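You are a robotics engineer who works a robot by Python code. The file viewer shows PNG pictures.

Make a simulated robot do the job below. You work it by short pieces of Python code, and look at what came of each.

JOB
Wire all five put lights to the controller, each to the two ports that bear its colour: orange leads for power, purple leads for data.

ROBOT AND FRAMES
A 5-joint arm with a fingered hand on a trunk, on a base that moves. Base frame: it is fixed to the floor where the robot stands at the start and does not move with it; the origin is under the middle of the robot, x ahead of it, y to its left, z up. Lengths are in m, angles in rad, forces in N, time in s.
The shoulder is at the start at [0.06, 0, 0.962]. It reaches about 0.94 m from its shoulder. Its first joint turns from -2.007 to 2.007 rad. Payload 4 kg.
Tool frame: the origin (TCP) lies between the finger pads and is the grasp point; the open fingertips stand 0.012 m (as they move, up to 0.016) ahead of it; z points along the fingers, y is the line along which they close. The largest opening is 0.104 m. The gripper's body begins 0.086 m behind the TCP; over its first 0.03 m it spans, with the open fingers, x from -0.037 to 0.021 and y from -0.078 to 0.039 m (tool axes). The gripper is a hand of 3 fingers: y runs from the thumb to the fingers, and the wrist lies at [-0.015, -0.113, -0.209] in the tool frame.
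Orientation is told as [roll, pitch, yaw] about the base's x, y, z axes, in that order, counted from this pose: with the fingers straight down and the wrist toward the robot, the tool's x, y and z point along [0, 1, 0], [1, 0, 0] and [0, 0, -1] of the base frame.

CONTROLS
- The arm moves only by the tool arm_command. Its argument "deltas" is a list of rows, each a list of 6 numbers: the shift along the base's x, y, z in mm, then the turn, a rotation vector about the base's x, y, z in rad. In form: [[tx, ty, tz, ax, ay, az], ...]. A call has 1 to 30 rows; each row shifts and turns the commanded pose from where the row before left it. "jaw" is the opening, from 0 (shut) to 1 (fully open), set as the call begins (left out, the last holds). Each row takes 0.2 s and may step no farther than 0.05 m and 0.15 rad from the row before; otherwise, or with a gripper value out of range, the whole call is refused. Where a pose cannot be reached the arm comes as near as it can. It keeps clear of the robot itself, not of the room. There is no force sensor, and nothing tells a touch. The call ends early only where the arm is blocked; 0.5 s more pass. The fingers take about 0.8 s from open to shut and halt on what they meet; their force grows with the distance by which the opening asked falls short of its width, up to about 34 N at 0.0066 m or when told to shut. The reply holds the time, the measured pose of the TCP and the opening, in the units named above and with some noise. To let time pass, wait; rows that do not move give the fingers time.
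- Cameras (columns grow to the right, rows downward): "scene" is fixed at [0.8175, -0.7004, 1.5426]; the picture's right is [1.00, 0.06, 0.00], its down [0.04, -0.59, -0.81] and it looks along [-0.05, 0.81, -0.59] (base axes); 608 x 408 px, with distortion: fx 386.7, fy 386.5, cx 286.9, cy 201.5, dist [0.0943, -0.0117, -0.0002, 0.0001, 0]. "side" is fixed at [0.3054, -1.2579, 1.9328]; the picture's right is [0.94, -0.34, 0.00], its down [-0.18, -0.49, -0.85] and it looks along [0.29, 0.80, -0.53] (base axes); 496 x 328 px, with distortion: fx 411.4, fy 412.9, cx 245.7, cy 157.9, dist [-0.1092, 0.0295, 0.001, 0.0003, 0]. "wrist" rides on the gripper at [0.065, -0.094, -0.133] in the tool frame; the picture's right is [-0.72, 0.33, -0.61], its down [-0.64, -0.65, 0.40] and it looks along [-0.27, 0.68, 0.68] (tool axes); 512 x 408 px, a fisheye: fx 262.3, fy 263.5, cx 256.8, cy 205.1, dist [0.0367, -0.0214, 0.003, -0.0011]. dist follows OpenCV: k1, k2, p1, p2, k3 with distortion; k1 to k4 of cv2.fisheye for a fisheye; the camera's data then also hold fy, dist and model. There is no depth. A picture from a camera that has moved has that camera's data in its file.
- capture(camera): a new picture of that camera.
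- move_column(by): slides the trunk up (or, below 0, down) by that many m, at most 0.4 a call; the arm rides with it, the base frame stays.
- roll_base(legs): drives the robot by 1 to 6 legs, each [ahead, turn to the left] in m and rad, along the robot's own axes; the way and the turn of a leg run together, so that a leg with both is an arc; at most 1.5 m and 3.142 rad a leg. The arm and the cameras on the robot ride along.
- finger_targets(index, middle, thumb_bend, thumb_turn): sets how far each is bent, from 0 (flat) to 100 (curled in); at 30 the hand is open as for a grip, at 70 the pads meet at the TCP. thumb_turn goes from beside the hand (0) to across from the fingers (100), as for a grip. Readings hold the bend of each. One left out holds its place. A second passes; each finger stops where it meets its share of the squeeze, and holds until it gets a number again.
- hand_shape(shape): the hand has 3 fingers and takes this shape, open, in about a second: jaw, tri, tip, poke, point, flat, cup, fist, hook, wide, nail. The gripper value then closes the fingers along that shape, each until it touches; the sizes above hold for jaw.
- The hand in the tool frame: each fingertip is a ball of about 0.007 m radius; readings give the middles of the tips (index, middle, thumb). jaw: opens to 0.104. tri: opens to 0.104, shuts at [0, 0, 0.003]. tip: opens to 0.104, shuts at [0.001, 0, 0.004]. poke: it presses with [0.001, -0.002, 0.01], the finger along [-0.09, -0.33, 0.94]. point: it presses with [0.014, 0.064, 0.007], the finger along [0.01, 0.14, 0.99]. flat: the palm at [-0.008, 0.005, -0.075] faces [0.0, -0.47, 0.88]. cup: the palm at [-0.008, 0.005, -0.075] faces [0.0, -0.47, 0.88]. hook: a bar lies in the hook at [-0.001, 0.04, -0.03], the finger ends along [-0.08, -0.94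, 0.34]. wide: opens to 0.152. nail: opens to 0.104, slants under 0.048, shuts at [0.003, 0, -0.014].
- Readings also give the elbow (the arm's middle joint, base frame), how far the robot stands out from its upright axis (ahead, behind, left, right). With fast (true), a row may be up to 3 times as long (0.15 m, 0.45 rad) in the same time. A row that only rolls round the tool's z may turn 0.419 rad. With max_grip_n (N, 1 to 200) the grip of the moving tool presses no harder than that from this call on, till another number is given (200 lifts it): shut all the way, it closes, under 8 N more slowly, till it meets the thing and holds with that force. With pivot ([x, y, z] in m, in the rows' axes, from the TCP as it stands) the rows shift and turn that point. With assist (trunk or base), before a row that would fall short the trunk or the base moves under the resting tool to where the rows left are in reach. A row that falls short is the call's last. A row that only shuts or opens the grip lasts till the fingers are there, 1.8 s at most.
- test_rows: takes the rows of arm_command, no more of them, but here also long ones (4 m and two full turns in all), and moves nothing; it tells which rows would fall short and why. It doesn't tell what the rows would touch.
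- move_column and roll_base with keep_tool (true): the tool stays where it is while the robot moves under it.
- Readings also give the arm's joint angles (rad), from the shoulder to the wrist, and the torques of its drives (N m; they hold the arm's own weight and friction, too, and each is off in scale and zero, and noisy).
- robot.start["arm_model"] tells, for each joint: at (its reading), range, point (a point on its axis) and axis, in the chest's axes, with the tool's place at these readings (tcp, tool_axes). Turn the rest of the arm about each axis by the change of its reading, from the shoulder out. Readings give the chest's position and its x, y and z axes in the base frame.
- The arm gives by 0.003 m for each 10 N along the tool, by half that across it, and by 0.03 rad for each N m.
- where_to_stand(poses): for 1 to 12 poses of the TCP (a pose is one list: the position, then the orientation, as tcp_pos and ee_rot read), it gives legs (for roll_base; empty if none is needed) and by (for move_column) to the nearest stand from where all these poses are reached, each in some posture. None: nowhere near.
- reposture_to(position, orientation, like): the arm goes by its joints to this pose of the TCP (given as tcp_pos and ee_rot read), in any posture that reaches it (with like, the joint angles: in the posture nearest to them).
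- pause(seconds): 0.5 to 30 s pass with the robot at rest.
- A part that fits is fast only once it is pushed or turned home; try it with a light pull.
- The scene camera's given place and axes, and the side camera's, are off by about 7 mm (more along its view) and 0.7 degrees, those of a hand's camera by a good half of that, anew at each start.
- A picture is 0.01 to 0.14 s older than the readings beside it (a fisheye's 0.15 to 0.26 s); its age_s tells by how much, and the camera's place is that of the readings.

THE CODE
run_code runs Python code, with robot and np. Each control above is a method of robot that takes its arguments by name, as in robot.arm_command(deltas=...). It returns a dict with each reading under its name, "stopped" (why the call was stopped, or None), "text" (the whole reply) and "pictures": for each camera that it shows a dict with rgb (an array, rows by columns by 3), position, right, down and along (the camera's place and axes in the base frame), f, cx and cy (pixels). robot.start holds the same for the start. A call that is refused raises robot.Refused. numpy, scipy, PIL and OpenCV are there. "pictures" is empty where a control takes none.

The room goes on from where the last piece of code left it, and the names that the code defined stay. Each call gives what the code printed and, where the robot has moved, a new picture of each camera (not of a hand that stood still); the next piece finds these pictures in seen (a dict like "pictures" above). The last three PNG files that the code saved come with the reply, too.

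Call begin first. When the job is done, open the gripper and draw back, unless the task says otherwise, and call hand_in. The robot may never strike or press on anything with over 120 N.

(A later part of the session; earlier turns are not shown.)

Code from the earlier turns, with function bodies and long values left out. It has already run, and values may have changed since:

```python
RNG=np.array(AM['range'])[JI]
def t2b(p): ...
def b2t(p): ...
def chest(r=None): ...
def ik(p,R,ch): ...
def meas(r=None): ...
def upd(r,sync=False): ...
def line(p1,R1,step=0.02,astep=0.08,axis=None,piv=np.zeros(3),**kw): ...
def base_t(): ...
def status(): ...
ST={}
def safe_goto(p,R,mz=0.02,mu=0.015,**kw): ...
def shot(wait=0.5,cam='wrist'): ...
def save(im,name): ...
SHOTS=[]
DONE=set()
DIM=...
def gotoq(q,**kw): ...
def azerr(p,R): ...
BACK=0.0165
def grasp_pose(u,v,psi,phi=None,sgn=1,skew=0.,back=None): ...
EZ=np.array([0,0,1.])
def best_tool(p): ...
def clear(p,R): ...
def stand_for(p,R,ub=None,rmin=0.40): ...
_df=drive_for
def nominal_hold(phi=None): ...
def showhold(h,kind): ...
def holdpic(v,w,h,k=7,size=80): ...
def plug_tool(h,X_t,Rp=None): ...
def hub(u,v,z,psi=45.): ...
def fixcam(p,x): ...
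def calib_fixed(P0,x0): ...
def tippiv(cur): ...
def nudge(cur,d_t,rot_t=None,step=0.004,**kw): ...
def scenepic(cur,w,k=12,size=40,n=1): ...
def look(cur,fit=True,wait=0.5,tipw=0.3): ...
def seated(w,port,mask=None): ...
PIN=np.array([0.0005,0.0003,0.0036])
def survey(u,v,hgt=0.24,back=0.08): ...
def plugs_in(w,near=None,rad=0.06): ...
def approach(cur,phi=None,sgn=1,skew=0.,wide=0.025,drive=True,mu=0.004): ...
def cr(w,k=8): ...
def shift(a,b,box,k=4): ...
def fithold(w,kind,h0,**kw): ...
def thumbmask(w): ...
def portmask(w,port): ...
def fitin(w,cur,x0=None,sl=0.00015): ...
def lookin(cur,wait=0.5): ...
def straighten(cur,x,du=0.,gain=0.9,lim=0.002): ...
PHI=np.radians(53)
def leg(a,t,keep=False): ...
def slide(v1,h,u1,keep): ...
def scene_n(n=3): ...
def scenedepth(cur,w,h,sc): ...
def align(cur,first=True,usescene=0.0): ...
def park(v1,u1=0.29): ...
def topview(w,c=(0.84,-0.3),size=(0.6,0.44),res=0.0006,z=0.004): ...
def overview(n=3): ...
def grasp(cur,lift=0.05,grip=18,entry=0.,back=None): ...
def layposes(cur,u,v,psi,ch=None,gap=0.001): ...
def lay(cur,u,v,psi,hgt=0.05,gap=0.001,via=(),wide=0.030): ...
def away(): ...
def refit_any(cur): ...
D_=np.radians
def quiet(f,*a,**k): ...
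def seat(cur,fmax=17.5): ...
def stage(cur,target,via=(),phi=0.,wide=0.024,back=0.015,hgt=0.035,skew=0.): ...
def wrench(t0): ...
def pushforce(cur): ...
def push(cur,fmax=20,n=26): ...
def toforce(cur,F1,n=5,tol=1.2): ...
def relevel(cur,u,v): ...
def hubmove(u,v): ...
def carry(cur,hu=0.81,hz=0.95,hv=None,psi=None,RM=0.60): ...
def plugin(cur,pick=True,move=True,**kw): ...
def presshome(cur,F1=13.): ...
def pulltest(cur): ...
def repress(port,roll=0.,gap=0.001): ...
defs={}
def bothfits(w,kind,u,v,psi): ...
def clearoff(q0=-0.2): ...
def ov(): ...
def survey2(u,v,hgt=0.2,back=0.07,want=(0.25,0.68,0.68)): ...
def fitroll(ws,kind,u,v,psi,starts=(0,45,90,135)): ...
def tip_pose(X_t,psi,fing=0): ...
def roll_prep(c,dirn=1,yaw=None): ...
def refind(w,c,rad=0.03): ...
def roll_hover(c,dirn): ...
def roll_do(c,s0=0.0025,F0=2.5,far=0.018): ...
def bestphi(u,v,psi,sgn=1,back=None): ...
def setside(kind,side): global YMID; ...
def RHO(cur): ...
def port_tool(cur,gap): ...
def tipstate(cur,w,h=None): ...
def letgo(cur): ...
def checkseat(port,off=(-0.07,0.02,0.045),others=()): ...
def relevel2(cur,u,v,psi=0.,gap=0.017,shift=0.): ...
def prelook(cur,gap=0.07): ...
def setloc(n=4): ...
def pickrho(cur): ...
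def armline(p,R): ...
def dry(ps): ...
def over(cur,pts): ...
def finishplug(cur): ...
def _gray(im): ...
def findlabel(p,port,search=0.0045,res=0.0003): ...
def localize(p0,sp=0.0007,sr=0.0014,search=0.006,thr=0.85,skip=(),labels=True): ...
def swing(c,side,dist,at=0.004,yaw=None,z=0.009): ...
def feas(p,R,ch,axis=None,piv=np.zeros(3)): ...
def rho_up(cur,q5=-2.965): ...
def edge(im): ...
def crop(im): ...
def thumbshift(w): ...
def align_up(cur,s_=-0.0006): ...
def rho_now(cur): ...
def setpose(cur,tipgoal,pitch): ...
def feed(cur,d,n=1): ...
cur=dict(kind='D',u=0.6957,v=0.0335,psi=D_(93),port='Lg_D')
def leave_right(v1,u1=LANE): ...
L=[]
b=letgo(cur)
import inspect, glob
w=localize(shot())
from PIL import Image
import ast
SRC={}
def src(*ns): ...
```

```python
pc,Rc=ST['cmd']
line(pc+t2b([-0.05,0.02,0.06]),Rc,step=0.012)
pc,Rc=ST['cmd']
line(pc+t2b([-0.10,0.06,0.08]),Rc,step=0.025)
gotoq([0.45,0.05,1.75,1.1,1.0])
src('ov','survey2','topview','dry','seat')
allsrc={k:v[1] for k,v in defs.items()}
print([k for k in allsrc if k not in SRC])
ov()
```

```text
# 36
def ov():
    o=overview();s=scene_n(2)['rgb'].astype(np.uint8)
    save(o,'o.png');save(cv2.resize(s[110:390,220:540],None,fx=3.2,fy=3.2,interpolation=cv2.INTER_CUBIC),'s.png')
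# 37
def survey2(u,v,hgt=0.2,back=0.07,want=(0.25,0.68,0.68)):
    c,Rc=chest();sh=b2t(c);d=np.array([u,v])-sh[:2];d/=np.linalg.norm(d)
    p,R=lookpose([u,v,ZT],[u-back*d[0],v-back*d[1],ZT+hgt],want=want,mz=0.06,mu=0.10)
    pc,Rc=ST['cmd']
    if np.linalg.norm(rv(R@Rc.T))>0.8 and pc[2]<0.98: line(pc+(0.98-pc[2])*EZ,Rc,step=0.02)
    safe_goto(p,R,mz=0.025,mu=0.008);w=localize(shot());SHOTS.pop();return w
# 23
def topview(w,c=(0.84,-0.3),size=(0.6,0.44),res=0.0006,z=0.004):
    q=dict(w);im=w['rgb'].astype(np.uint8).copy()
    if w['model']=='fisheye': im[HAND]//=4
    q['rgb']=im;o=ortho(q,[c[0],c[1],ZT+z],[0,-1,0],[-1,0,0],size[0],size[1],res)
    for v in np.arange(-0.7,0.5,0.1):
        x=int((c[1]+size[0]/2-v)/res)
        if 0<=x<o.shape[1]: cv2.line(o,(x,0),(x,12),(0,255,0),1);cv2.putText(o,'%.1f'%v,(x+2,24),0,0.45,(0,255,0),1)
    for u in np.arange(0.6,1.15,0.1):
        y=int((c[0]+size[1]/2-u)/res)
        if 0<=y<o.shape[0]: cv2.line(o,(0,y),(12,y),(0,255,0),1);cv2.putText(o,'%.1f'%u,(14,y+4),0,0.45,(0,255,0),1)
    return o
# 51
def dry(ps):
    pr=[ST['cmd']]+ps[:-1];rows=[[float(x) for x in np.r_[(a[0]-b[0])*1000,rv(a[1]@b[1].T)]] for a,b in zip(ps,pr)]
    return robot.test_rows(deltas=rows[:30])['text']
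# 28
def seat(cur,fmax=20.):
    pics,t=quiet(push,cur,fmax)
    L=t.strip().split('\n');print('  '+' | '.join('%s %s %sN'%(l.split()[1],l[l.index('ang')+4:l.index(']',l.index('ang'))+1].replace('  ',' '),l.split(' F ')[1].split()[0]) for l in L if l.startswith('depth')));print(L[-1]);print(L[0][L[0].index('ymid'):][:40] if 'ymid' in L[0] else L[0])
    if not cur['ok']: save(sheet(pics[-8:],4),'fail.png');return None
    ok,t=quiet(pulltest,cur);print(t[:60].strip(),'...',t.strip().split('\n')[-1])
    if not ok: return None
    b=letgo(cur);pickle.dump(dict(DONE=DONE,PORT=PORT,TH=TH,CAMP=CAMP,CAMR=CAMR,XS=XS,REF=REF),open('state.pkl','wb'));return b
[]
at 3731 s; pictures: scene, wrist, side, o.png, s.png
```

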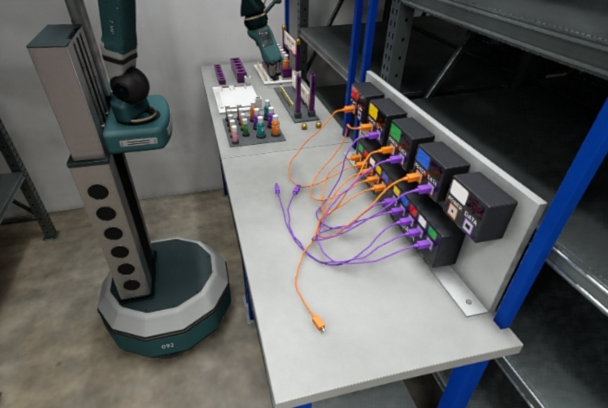

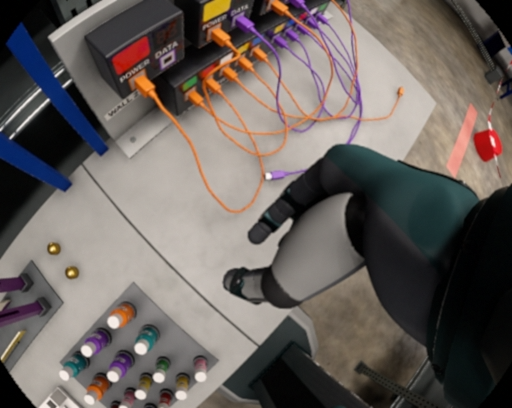

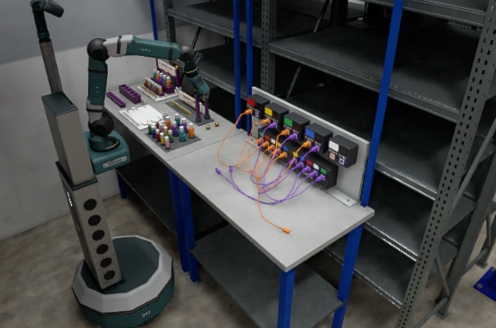

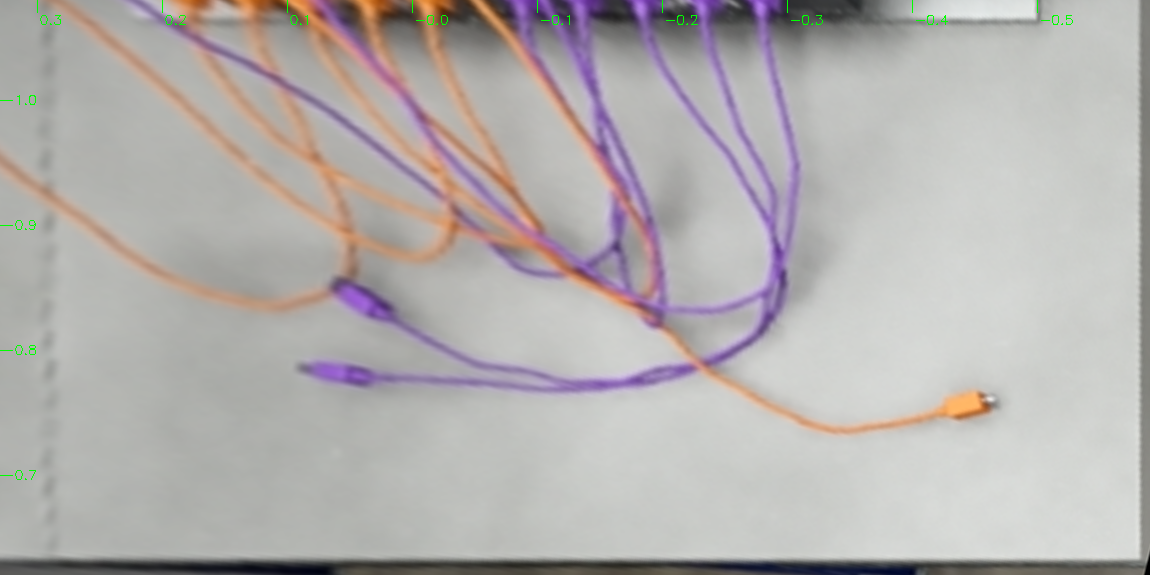

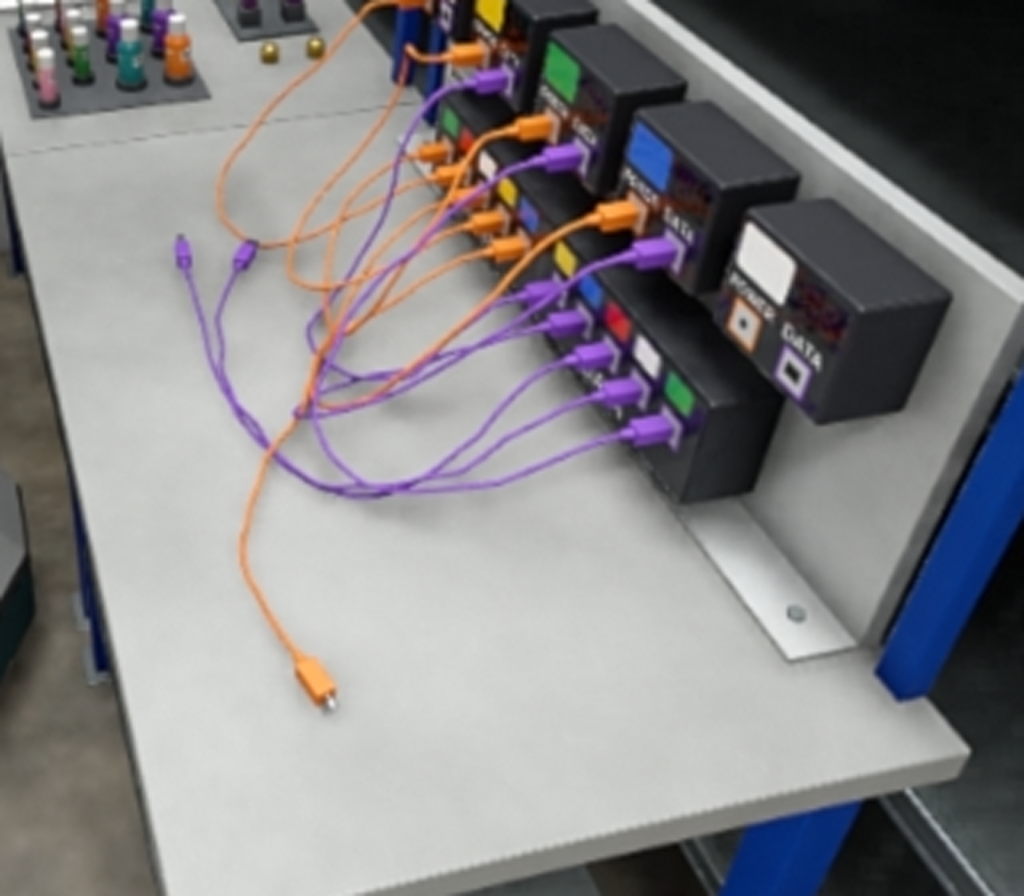

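```python
src('grasp_pose','stand_for','drive_for','azerr','feas','clear','ik','Rhub','port_tool','tip_pose','finish','slide','safe_goto','leave_right','layposes')
print(PHI,np.degrees(PHI),BACK,PIN)
```

```text
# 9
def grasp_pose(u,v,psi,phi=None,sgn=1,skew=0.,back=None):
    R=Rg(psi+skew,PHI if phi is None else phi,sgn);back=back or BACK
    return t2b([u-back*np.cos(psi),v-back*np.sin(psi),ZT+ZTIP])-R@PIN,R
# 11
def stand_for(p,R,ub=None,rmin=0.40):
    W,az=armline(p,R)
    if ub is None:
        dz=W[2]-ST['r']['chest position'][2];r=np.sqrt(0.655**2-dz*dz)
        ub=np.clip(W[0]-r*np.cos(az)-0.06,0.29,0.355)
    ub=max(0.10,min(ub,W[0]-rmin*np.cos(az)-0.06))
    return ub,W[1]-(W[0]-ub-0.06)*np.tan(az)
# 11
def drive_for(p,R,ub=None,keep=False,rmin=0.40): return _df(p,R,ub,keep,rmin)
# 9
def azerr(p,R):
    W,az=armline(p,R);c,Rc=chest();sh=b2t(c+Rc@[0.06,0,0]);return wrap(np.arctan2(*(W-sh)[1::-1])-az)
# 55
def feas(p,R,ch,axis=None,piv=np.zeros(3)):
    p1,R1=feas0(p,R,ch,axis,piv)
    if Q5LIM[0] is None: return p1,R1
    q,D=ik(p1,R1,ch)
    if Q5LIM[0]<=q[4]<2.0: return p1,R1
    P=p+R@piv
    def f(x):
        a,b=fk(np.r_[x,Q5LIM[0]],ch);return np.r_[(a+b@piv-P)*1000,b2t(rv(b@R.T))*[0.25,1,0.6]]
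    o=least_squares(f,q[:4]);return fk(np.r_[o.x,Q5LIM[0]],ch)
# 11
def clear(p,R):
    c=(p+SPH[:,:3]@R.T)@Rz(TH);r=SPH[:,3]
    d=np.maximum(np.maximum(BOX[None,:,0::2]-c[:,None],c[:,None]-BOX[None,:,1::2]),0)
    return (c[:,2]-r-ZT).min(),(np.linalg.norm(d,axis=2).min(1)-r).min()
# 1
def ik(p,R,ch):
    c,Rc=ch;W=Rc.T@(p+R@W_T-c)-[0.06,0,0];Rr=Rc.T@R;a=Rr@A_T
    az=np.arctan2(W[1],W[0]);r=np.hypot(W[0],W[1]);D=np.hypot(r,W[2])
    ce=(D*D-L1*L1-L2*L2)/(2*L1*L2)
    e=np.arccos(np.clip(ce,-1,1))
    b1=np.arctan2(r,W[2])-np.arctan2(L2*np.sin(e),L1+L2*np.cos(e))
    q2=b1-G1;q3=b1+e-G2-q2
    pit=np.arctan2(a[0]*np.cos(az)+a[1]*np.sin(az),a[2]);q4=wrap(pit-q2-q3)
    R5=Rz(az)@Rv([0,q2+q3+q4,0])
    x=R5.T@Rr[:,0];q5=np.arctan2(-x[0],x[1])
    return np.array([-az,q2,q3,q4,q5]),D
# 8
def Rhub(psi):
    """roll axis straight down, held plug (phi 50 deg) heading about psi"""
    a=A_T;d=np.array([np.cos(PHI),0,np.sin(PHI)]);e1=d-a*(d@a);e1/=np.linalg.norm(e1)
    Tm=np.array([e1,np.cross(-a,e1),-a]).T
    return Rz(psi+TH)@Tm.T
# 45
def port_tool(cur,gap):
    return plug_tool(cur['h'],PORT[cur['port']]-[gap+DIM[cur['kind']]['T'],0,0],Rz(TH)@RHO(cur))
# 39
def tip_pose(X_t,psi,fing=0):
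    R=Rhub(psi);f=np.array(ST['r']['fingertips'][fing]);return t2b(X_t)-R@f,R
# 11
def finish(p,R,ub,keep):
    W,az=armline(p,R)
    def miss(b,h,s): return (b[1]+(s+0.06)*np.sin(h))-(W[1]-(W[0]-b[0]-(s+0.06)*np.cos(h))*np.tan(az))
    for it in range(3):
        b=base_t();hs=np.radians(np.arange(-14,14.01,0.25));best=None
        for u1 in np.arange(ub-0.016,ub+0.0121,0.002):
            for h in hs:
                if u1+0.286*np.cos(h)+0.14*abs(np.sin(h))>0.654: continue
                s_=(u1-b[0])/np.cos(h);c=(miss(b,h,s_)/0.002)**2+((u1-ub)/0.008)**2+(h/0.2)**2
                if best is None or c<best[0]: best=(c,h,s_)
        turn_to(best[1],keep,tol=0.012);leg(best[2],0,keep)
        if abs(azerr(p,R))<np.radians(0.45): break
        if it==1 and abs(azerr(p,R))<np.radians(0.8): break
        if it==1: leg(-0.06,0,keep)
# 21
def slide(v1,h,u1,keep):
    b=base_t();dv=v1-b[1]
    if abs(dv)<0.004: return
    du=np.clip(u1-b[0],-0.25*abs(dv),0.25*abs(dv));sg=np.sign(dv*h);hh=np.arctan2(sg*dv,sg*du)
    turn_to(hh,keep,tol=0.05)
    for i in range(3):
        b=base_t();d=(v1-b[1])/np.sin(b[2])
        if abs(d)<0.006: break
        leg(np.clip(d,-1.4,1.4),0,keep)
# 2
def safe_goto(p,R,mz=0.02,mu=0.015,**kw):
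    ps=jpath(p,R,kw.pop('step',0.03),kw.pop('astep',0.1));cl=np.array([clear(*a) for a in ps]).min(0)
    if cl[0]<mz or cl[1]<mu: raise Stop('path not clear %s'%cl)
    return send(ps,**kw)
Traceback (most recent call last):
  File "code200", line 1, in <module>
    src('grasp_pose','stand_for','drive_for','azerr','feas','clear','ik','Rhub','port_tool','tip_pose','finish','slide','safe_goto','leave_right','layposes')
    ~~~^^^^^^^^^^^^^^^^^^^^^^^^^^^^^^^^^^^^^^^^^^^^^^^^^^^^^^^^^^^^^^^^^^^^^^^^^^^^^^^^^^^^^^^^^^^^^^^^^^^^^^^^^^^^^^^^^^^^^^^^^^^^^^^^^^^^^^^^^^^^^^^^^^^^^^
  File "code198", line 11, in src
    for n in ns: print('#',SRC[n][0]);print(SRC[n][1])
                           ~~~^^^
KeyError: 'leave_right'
at 3731 s; pictures: none, as the robot has not moved
```

```python
src('layposes','stage','refit_any','Rg','armline','survey','plugs_in','fitflat','pickrho','clearoff','relevel2')
print(PHI,np.degrees(PHI),BACK,PIN,DIM)
```

```text
# 24
# 30
# 27
# 1
# 50
# 32
    p,R=lookpose([u,v,ZT],[u-back*d[0],v-back*d[1],ZT+hgt],want=(0.35,0.66,0.66),mz=0.09,mu=0.11,q0_=np.clip(qnow(),RNG[:,0]+0.1,RNG[:,1]-0.1))
    safe_goto(p,R,mz=0.03,mu=0.008);w=localize(shot());SHOTS.pop();return w
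# 17
# 6
    for k,(mg,sg) in enumerate([(8,2.0),(5,1.3),(4,1.05),(4,1.05)][:rounds+(1 if tilt else 0)]):
        if k==3: x=np.r_[x,0,0,0];h=h+[5e-5,2e-3,2e-3]
        vs=[View(p,kind,*pose(x),margin=mg,mask=((HAND if masks is None else masks) if p['model']=='fisheye' else None)) for p in ps]
        for w in vs:
            w.sig=sg
            if k: w.reweight(*pose(x))
# 49
# 36
# 48
0.9250245035569946 53.0 0.0165 [0.0005 0.0003 0.0036] {'P': {'L': 0.0283, 'W': 0.0156, 'H': 0.013, 'T': 0.0088, 'tw': 0.0059, 'th': 0.0059, 'B': 0.0108, 'b0': 0.0041, 'b1': 0.0029, 'r': 0.0027}, 'D': {'L': 0.028, 'W': 0.0156, 'H': 0.0129, 'T': 0.012, 'tw': 0.0123, 'th': 0.0078, 'B': 0.0108, 'b0': 0.004, 'b1': 0.0029, 'r': 0.0024}}
at 3731 s; pictures: none, as the robot has not moved
```

```python
for ph in (0,10,20,28):
    p,R=grasp_pose(0.758,-0.455,D_(-79),D_(ph),-1)
    W,az=armline(p,R);print(ph,W.round(3),np.degrees(az).round(1),np.round(stand_for(p,R,rmin=0.33),3))
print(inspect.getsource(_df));src('travelpose')
for ps_ in (-20,-10,0,15,30):
    p,R=grasp_pose(0.82,-0.41,D_(ps_));W,az=armline(p,R);print(ps_,W.round(3),np.degrees(az).round(1),np.round(stand_for(p,R,rmin=0.38),3))
print(RNG)
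```

```text
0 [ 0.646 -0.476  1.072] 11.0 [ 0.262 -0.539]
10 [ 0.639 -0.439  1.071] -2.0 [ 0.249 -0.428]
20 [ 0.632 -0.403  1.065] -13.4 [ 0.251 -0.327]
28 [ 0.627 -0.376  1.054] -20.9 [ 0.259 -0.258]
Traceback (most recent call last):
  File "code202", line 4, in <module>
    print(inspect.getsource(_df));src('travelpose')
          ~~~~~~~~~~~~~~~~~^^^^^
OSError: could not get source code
at 3731 s; pictures: none, as the robot has not moved
```

```python
cur=dict(kind='P',u=0.758,v=-0.455,psi=D_(-79),port='Lw_P')
a=approach(cur,phi=0.,sgn=-1,wide=0.024)
print(base_t(),cur)
save(a,'a.png')
```

```text
stand [ 0.2622 -0.5419  0.0199] wanted 0.262 -0.539 az err deg -0.07
hover fit [ 0.7582 -0.4576 -1.3388] psi -76.7 e 4.0 moved mm [ 0.2 -2.6]
[ 0.2623 -0.5419  0.0199] {'kind': 'P', 'u': np.float64(0.7581778055934406), 'v': np.float64(-0.45758237057097373), 'psi': np.float64(-1.3388457601387125), 'port': 'Lw_P', 'phi': 0.0, 'sgn': -1, 'skew': 0.0, 'e': np.float64(4.027780025496006), 'lag': array([ 0.0014, -0.0005, -0.0006])}
at 3755 s; pictures: scene, wrist, side, a.png
```

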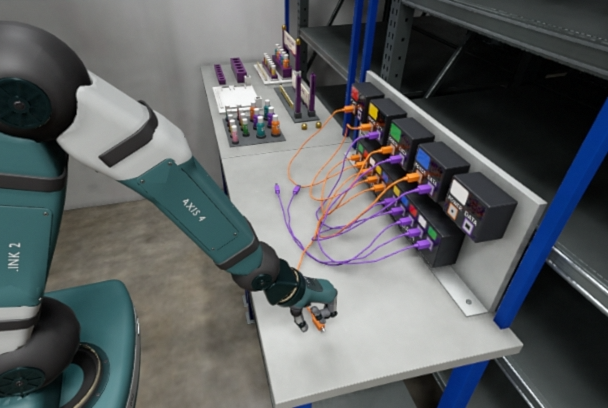

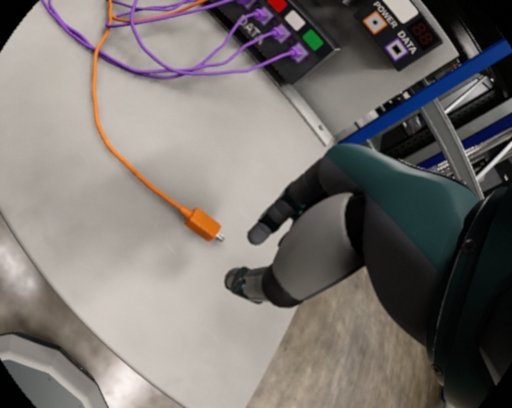

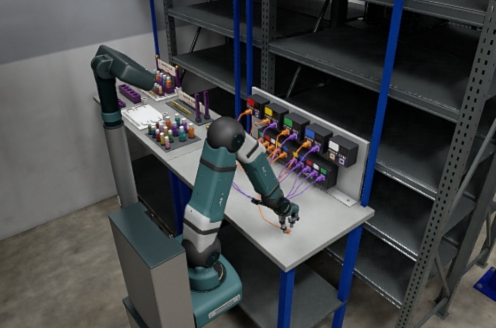

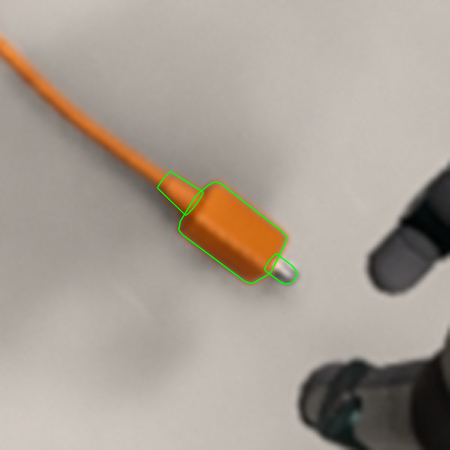

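```python
b=grasp(cur,lift=0.03,back=0.015)
h,b=refit_any(cur);cur['h']=h;save(b,'a.png')
for t_ in [(0.72,-0.41,-45),(0.735,-0.385,0),(0.805,-0.375,25)]:
    p,R=layposes(cur,t_[0],t_[1],D_(t_[2]));print(ik(p,R,chest()),clear(p,R))
```

```text
before closing: off mm [-0.2  0.   1.5] [1.1 0.1 1.1] w 0.0241 tq [-0.37, -12.59, -5.12, -0.73, 0.04]
held width 0.0099 [[0.0009, 0.0106, 0.0044], [-0.0074, -0.0021, -0.0588], [0.0045, -0.0127, 0.0032]]
in hand: change roll,pitch,yaw [ -3.6   1.7 -10. ] shift [-1.5 -1.7 -1.7] fit 3.6
lay: roll, pitch [-32.9  -6.5]
(array([-0.3474,  0.4733,  2.0682,  0.458 , -0.6064]), np.float64(0.41925368941054125)) (np.float64(-0.00021136677059963027), np.float64(0.28466338763966875))
lay: roll, pitch [-41.   -1.8]
(array([-0.4292,  0.5583,  1.9227,  0.6865, -1.2987]), np.float64(0.4586869511906161)) (np.float64(-0.0009827920544643876), np.float64(0.2682353807126477))
lay: roll, pitch [-40.3   0.1]
(array([-0.3905,  0.6803,  1.6953,  0.8222, -1.7742]), np.float64(0.5153990215669361)) (np.float64(-0.0008918729699390893), np.float64(0.20889661922635155))
at 3763 s; pictures: scene, wrist, side, a.png
```

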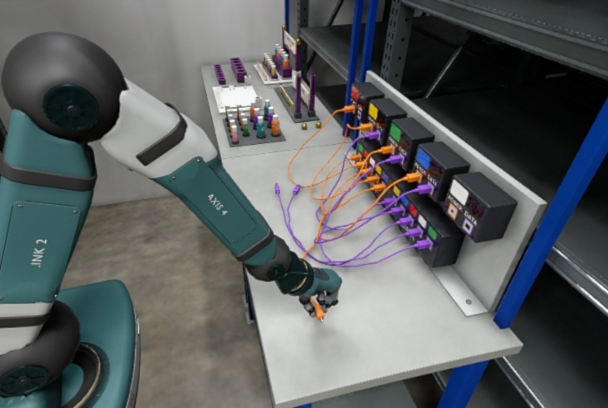

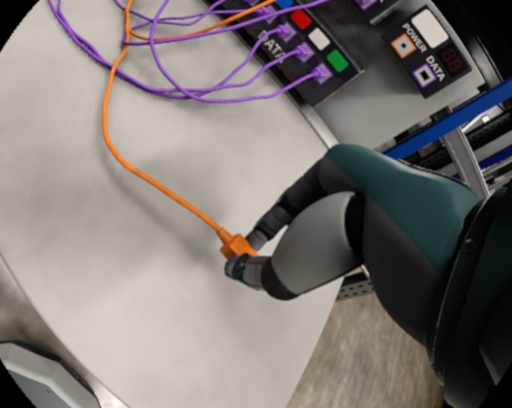

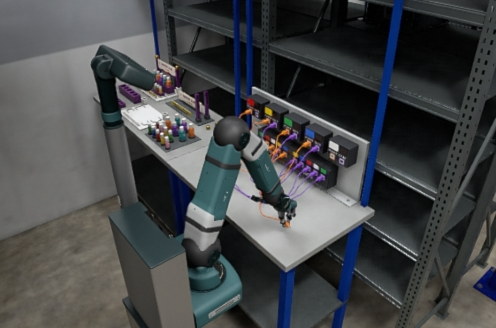

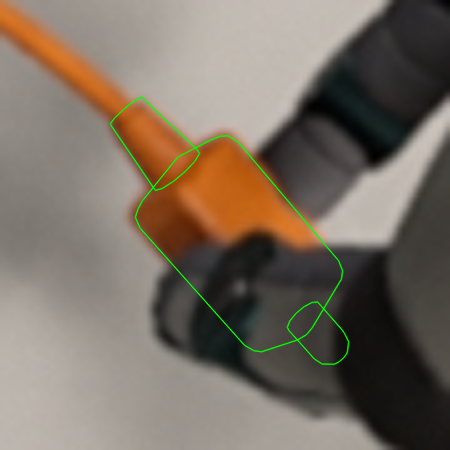

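```python
w=lay(cur,0.805,-0.378,D_(25),hgt=0.022,via=[(0.725,-0.42,D_(-50)),(0.735,-0.39,D_(0))])
P=plugs_in(w,(0.79,-0.39),0.12)
save(topview(w,c=(0.82,-0.32),size=(0.5,0.4)),'a.png')
```

```text
lay: roll, pitch [-40.3   0.1]
lay: roll, pitch [-30.6  -6.9]
lay: roll, pitch [-41.   -1.7]
look q [-0.4769  0.2542  2.1266  0.0109 -2.1309] cam [ 0.7092 -0.4066  1.0995] dist 0.269 dir [0.3511 0.6621 0.6621] clear [0.142 0.206]
P u 0.7995 v -0.4449 psi -30.6 fit 4.2
at 3780 s; pictures: scene, wrist, side, a.png
```

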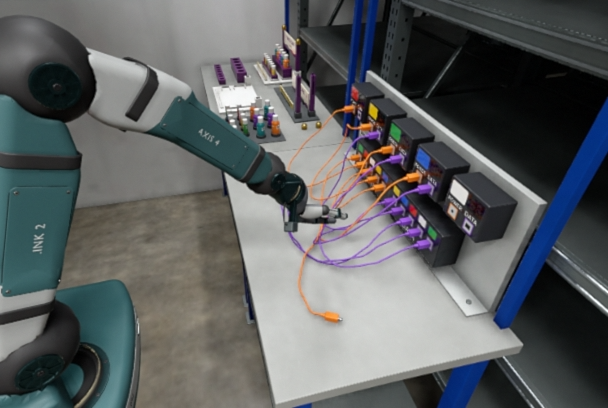

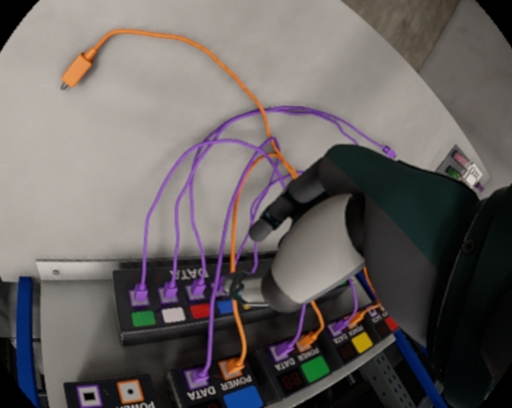

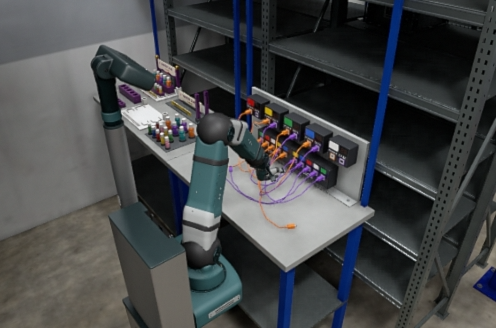

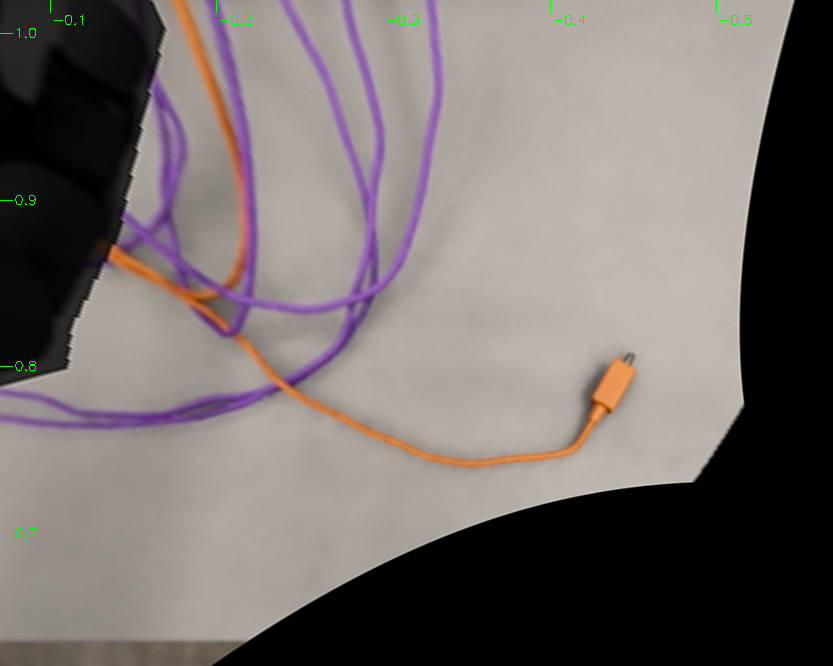

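```python
c=P[0]
for ps_ in (-30,-25,-20,-15,-10,0):
    p,R=grasp_pose(c['u'],c['v'],D_(ps_));W,az=armline(p,R);ub,vb=stand_for(p,R,rmin=0.38);r=np.hypot(W[0]-ub-0.06,W[1]-vb)
    print(ps_,W.round(3),np.degrees(az).round(1),round(ub,3),round(vb,3),'D',np.hypot(r,W[2]-1.096).round(3))
print(bothfits(w,'P',c['u'],c['v'],c['psi']))
```

```text
-30 [ 0.687 -0.248  0.975] -73.3 0.355 0.659 D 0.955
-25 [ 0.67  -0.259  0.975] -68.3 0.355 0.383 D 0.701
-20 [ 0.654 -0.271  0.975] -63.3 0.305 0.304 D 0.655
-15 [ 0.64  -0.284  0.975] -58.3 0.29 0.185 D 0.565
-10 [ 0.626 -0.299  0.975] -53.3 0.29 0.072 D 0.478
0 [ 0.604 -0.331  0.975] -43.3 0.267 -0.07 D 0.399
P flat [ 0.7995 -0.4449 -0.5333] 4.18 | side [ 0.7988 -0.4441 -0.5241] 4.55 psi -31
([(array([ 0.7995, -0.4449, -0.5333]), np.float64(4.181777822935198)), (array([ 0.7988, -0.4441, -0.5241]), np.float64(4.551370569404447))], array([[[185, 178, 171],
        [185, 178, 171],
        [185, 178, 171],
        ...,
        [174, 162, 152],
        [174, 162, 152],
        [174, 162, 152]],

       [[185, 178, 171],
        [185, 178, 171],
        [185, 178, 171],
        ...,
        [175, 162, 152],
        [174, 161, 151],
        [174, 161, 151]],

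       [[185, 178, 171],
        [185, 178, 171],
        [185, 178, 171],
        ...,
        [176, 160, 149],
        [176, 160, 148],
        [176, 160, 148]],

       ...,

       [[193, 185, 178],
        [193, 185, 178],
        [193, 185, 178],
        ...,
        [188, 180, 173],
        [188, 180, 173],
        [188, 180, 173]],

       [[193, 185, 178],
        [193, 185, 178],
        [193, 185, 178],
        ...,
        [188, 180, 173],
        [188, 180, 173],
        [188, 180, 173]],

       [[193, 185, 178],
        [193, 185, 178],
        [193, 185, 178],
        ...,
        [188, 180, 173],
        [188, 180, 173],
        [188, 180, 173]]], shape=(640, 320, 3), dtype=uint8))
at 3780 s; pictures: none, as the robot has not moved
```

```python
swing(c,+1,0.016)
w=survey2(c['u'],c['v'])
P=plugs_in(w,(c['u'],c['v']),0.08)
save(topview(w,c=(0.82,-0.32),size=(0.5,0.4)),'a.png')
```

```text
look q [-0.3604  0.3945  2.1289  0.0063 -2.2999] cam [ 0.7306 -0.4571  1.0495] dist 0.212 dir [0.2516 0.6844 0.6844] clear [0.066 0.193]
P u 0.8135 v -0.4096 psi -4.3 fit 3.8
at 3793 s; pictures: scene, wrist, side, a.png
```

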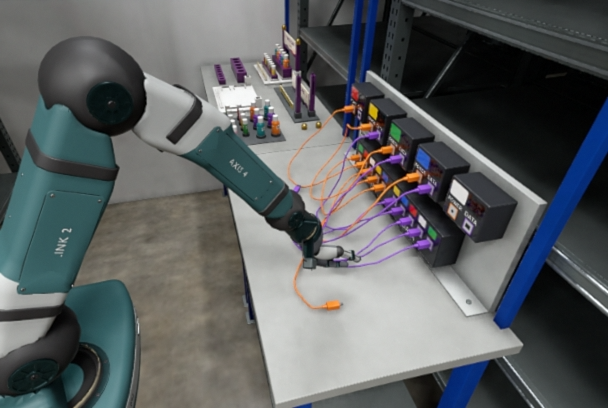

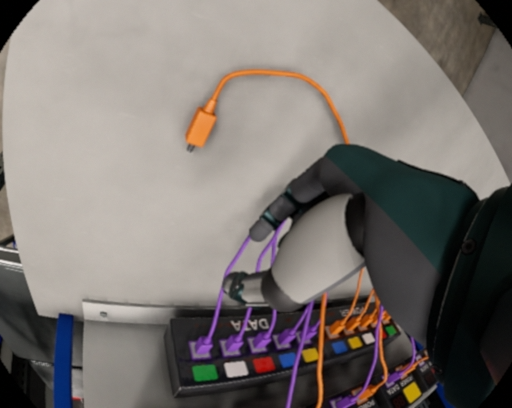

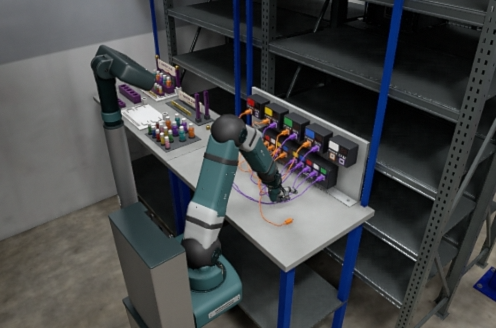

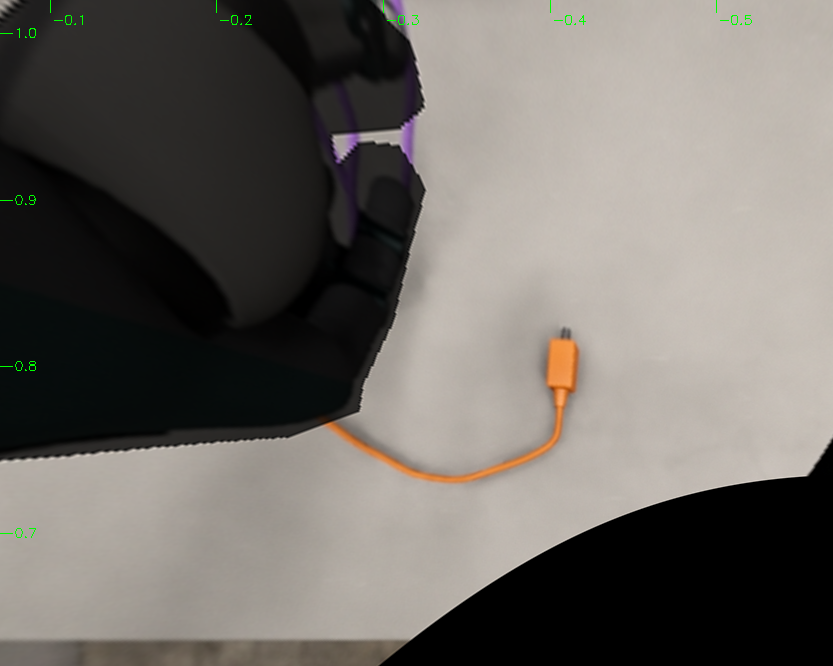

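```python
c=P[0]
pc,Rc=ST['cmd'];line(pc+t2b([-0.07,-0.03,0.10]),Rc,step=0.02)
cur=dict(kind='P',u=c['u'],v=c['v'],psi=c['psi'],port='Lw_P')
a=approach(cur)
w=localize(shot());SHOTS.pop()
r_,im=bothfits(w,'P',cur['u'],cur['v'],cur['psi'])
print(base_t())
save(a,'a.png')
```

```text
stand [0.2871 0.0181 0.0429] wanted 0.290 0.023 az err deg 0.27
hover fit [ 0.8138 -0.4095 -0.0851] psi -4.9 e 4.2 moved mm [0.3 0.1]
P flat [ 0.8139 -0.4096 -0.0863] 4.21 | side [ 0.8122 -0.4081 -0.0769] 4.67 psi -5
[0.2871 0.0181 0.0429]
at 3827 s; pictures: scene, wrist, side, a.png
```

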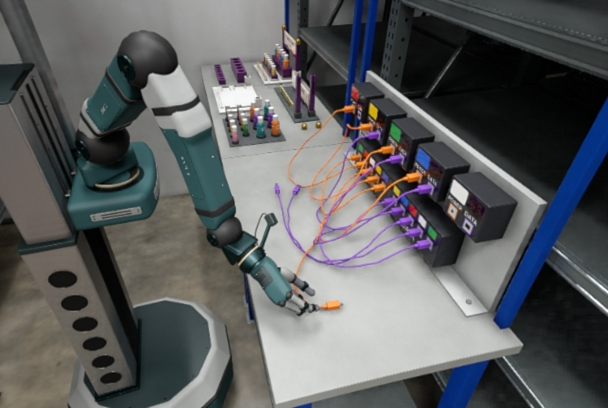

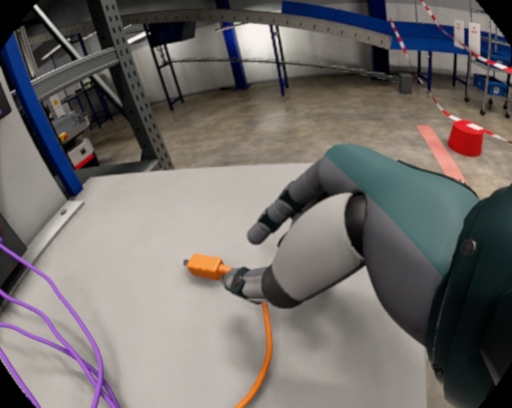

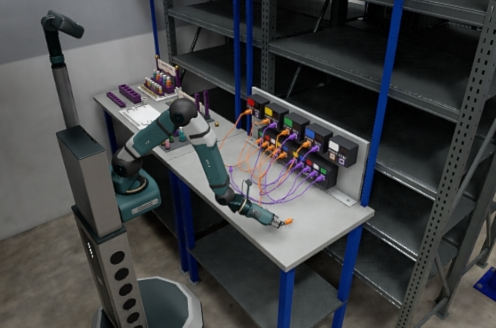

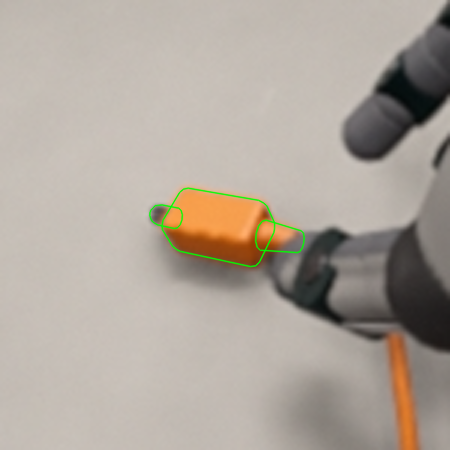

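```python
b=grasp(cur)
save(b,'a.png')
print(stand_for(*port_tool(cur,0.0)))
```

```text
before closing: off mm [-1.9 -0.8  2.3] [ 0.5  1.7 -0. ] w 0.0238 tq [-0.52, -17.45, -4.66, -0.9, 0.02]
held width 0.0113 [[0.0018, 0.0112, 0.0043], [-0.0087, -0.001, -0.058], [0.0015, -0.014, 0.001]]
hold shoulder [-0.55  1.71  0.14] tip [ 8.22  2.23 -0.26] roll,pitch,yaw [-0.4  2.6  3.4] fit 3.6
(np.float64(0.33569719797961967), np.float64(0.2045094775367386))
at 3834 s; pictures: scene, wrist, side, a.png
```

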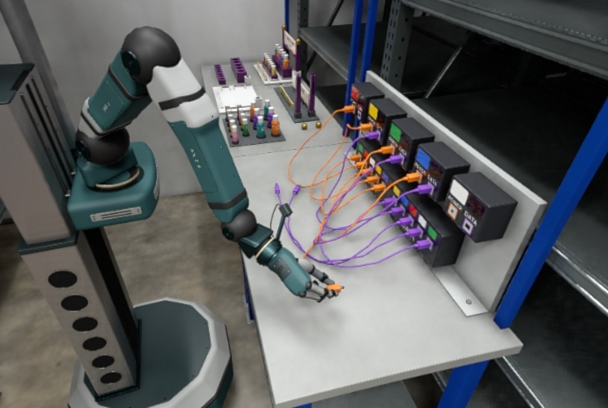

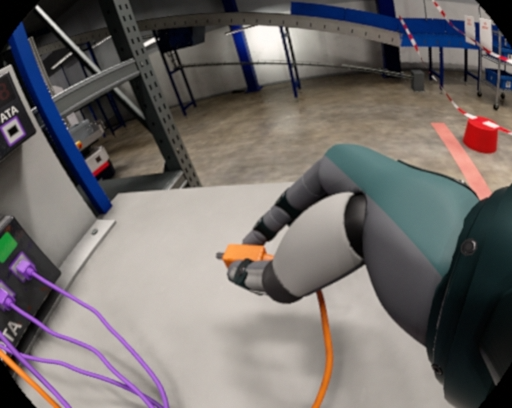

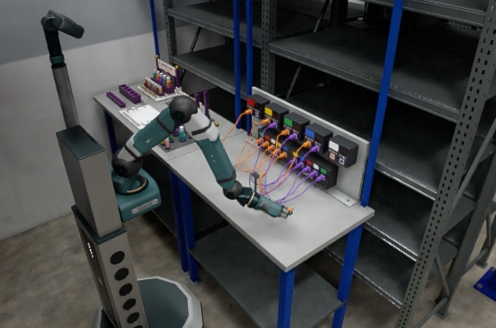

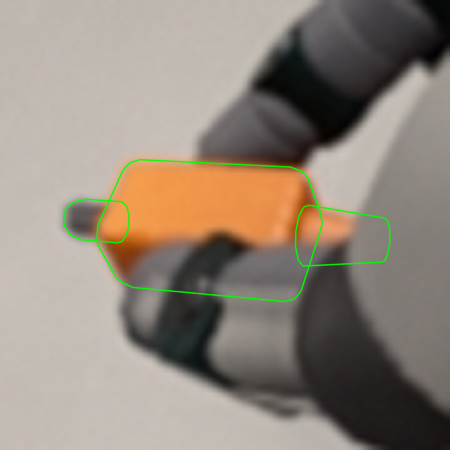

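```python
for r_ in (-5,0,5,10,15,20):
    cur['rho']=D_(r_);p,R=port_tool(cur,-0.004);print(r_,np.round(stand_for(p,R),3),'azerr %.1f'%np.degrees(azerr(p,R)),'D %.3f'%ik(*feas(p,R,chest()),chest())[1],np.round(clear(p,R),4))
cur['rho']=0.
src('align','push','pulltest','letgo')
```

```text
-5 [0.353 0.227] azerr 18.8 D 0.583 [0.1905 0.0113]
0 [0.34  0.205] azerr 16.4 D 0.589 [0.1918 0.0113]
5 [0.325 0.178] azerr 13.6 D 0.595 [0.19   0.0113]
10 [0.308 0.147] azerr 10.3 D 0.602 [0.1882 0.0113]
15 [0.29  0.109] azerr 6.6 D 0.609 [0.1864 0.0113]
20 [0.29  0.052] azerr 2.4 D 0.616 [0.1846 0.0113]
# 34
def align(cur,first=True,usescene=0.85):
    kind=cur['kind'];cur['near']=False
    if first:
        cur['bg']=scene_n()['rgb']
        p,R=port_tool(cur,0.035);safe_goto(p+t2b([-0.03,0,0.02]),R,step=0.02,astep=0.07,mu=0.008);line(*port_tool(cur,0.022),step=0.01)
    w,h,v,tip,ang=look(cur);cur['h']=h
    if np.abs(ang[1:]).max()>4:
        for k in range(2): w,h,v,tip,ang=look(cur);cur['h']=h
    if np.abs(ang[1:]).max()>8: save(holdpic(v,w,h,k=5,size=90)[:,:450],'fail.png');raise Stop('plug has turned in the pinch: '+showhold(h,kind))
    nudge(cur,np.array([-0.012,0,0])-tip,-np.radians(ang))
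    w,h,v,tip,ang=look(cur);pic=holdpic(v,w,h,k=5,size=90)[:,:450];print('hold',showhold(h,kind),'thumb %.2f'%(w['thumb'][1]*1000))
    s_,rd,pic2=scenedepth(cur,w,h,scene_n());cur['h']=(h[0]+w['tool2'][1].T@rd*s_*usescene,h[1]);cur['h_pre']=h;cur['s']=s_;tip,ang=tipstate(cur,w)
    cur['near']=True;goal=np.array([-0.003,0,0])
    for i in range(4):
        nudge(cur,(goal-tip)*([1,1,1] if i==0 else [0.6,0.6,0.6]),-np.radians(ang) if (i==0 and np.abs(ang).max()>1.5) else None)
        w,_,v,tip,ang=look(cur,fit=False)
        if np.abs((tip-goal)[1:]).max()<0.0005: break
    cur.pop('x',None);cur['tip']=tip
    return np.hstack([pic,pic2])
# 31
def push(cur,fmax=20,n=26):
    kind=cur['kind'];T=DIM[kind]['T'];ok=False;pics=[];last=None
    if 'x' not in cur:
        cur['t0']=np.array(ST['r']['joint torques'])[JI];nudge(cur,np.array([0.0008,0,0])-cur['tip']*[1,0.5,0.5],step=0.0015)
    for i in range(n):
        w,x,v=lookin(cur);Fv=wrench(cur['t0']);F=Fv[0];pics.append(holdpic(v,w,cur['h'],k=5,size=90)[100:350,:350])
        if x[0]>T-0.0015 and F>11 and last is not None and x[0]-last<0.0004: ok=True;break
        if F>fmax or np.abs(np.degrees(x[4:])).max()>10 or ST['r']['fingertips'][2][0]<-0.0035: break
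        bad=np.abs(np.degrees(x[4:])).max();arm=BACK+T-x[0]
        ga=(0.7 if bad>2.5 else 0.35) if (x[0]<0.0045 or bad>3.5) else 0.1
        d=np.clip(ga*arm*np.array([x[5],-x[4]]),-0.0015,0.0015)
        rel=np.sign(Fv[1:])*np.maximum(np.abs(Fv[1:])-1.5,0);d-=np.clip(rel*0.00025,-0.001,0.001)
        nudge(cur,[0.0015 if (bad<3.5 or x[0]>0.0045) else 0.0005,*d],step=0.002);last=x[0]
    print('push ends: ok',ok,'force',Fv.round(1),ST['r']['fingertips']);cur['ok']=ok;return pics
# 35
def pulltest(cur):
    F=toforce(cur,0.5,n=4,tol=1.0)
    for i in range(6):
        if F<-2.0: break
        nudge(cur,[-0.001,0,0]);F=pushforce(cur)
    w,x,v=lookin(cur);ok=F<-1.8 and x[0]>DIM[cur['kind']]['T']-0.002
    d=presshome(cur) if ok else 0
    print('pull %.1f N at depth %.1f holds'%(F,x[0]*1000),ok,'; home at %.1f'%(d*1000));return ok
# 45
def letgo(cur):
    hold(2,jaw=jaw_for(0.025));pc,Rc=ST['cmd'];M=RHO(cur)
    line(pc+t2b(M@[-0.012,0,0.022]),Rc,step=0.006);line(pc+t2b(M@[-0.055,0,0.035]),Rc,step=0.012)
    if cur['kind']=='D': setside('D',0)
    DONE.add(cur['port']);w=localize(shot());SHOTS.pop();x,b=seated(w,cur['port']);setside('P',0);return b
at 3834 s; pictures: none, as the robot has not moved
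```

```python
cur['rho']=D_(19)
p,R=port_tool(cur,0.05)
safe_goto(*feas(t2b([0.80,-0.39,1.00]),R,chest(),axis=EZ),step=0.015,astep=0.06,mu=0.008)
leg(0.055,0,False);print(base_t())
pickrho(cur)
cur['bg']=scene_n()['rgb']
over(cur,[(0.90,-0.385,1.05)])
a=prelook(cur,gap=0.025);save(a,'a.png')
```

```text
[0.3441 0.0197 0.0399]
rho 19.0 az err 0.3 D 0.575
hold shoulder [-0.93  2.08  1.59] tip [7.87 2.44 1.55] roll,pitch,yaw [-1.   0.3  2.3] fit 3.3
rho 17.0 az err 0.4 D 0.579
at 3841 s; pictures: scene, wrist, side, a.png
```

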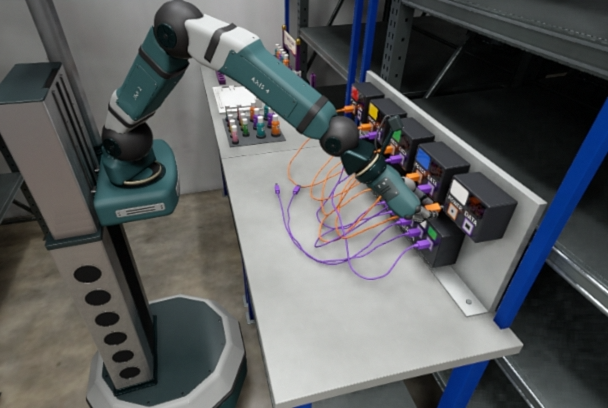

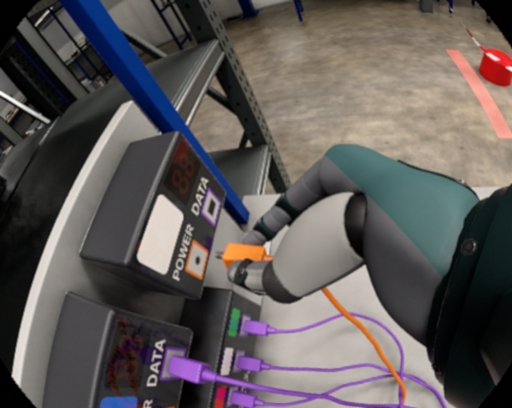

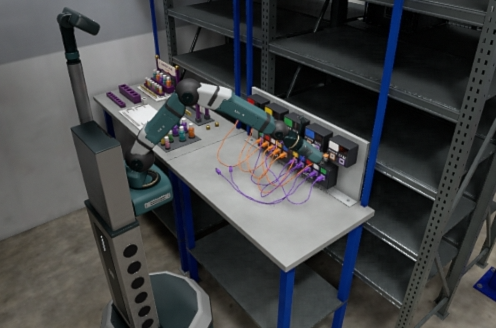

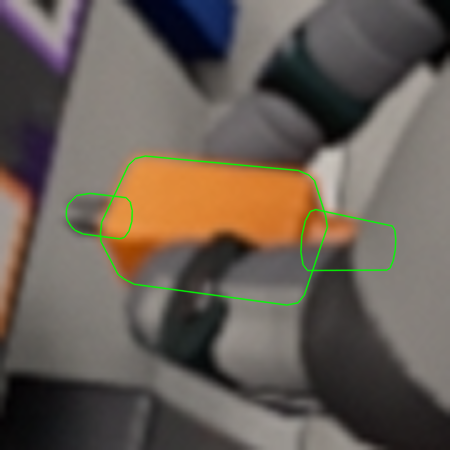

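```python
_=finishplug(cur);print(DONE.__len__())
```

```text
tip [-20.46   0.36   0.49] ang [-0.7  0.4 -0.3] | by hand [-20.51   0.25   0.85] | fit 3.4 n5 lag [-
tip [-12.79  -0.63  -0.3 ] ang [-0.6 -0.2 -0.4] | by hand [-12.74  -0.57  -0.61] | fit 3.5 n5 lag [-
hold shoulder [-0.93  2.09  1.52] tip [7.86 2.47 1.49] roll,pitch,yaw [-1.1  0.2  2.4] thumb -4.36
scene depth shift 0.75 mm n 79 rms 4.6 [122.   9.]
tip [-2.35  0.5  -0.26] ang [ 0.  -0.3 -0.2] | by hand [-2.35  0.5  -0.26] | fit 0.0 n4 lag [-0.6  0
tip [-2.38  0.44 -0.31] ang [ 0.  -0.3 -0.2] | by hand [-2.38  0.44 -0.31] | fit 0.0 n4 lag [-0.2  0
  0.33 [-1.6 -0.4 -0.2] 0.6N | 1.27 [-1.2 0.  0.5] 2.8N | 2.14 [0.2 0.4 0.1] 2.0N | 2.59 [ 0. -0.3 0.5] 5.0N | 3.53 [0.4 0.1 0.5] 5.3N | 4.07 [ 0.3 -0.3 0.5] 7.7N | 4.90 [-0.5 0.4 2.6] 10.2N | 5.43 [-0.5 1.4 2.8] 12.1N | 8.81 [ 0.4 -0.1 1.7] 8.2N | 9.24 [ 0.6 -1.1 1.8] 8.8N | 9.42 [ 1. -1.6 2.2] 11.9N
push ends: ok True force [11.9 -0.1  0.2] [[0.0004, 0.0099, 0.0042], [-0.0087, -0.0014, -0.06], [0.001, -0.0142, 0.003]]
ymid-thumb 3.57 thumb -4.74 | hold shoul
depth 6.28 off [-0.02  0.  ] ang [ 1.3 -2.6  0.6] F -1.7 fit ... pull -3.1 N at depth 6.3 holds False ; home at 0.0
17
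at 3863 s; pictures: scene, wrist, side, a.png
```

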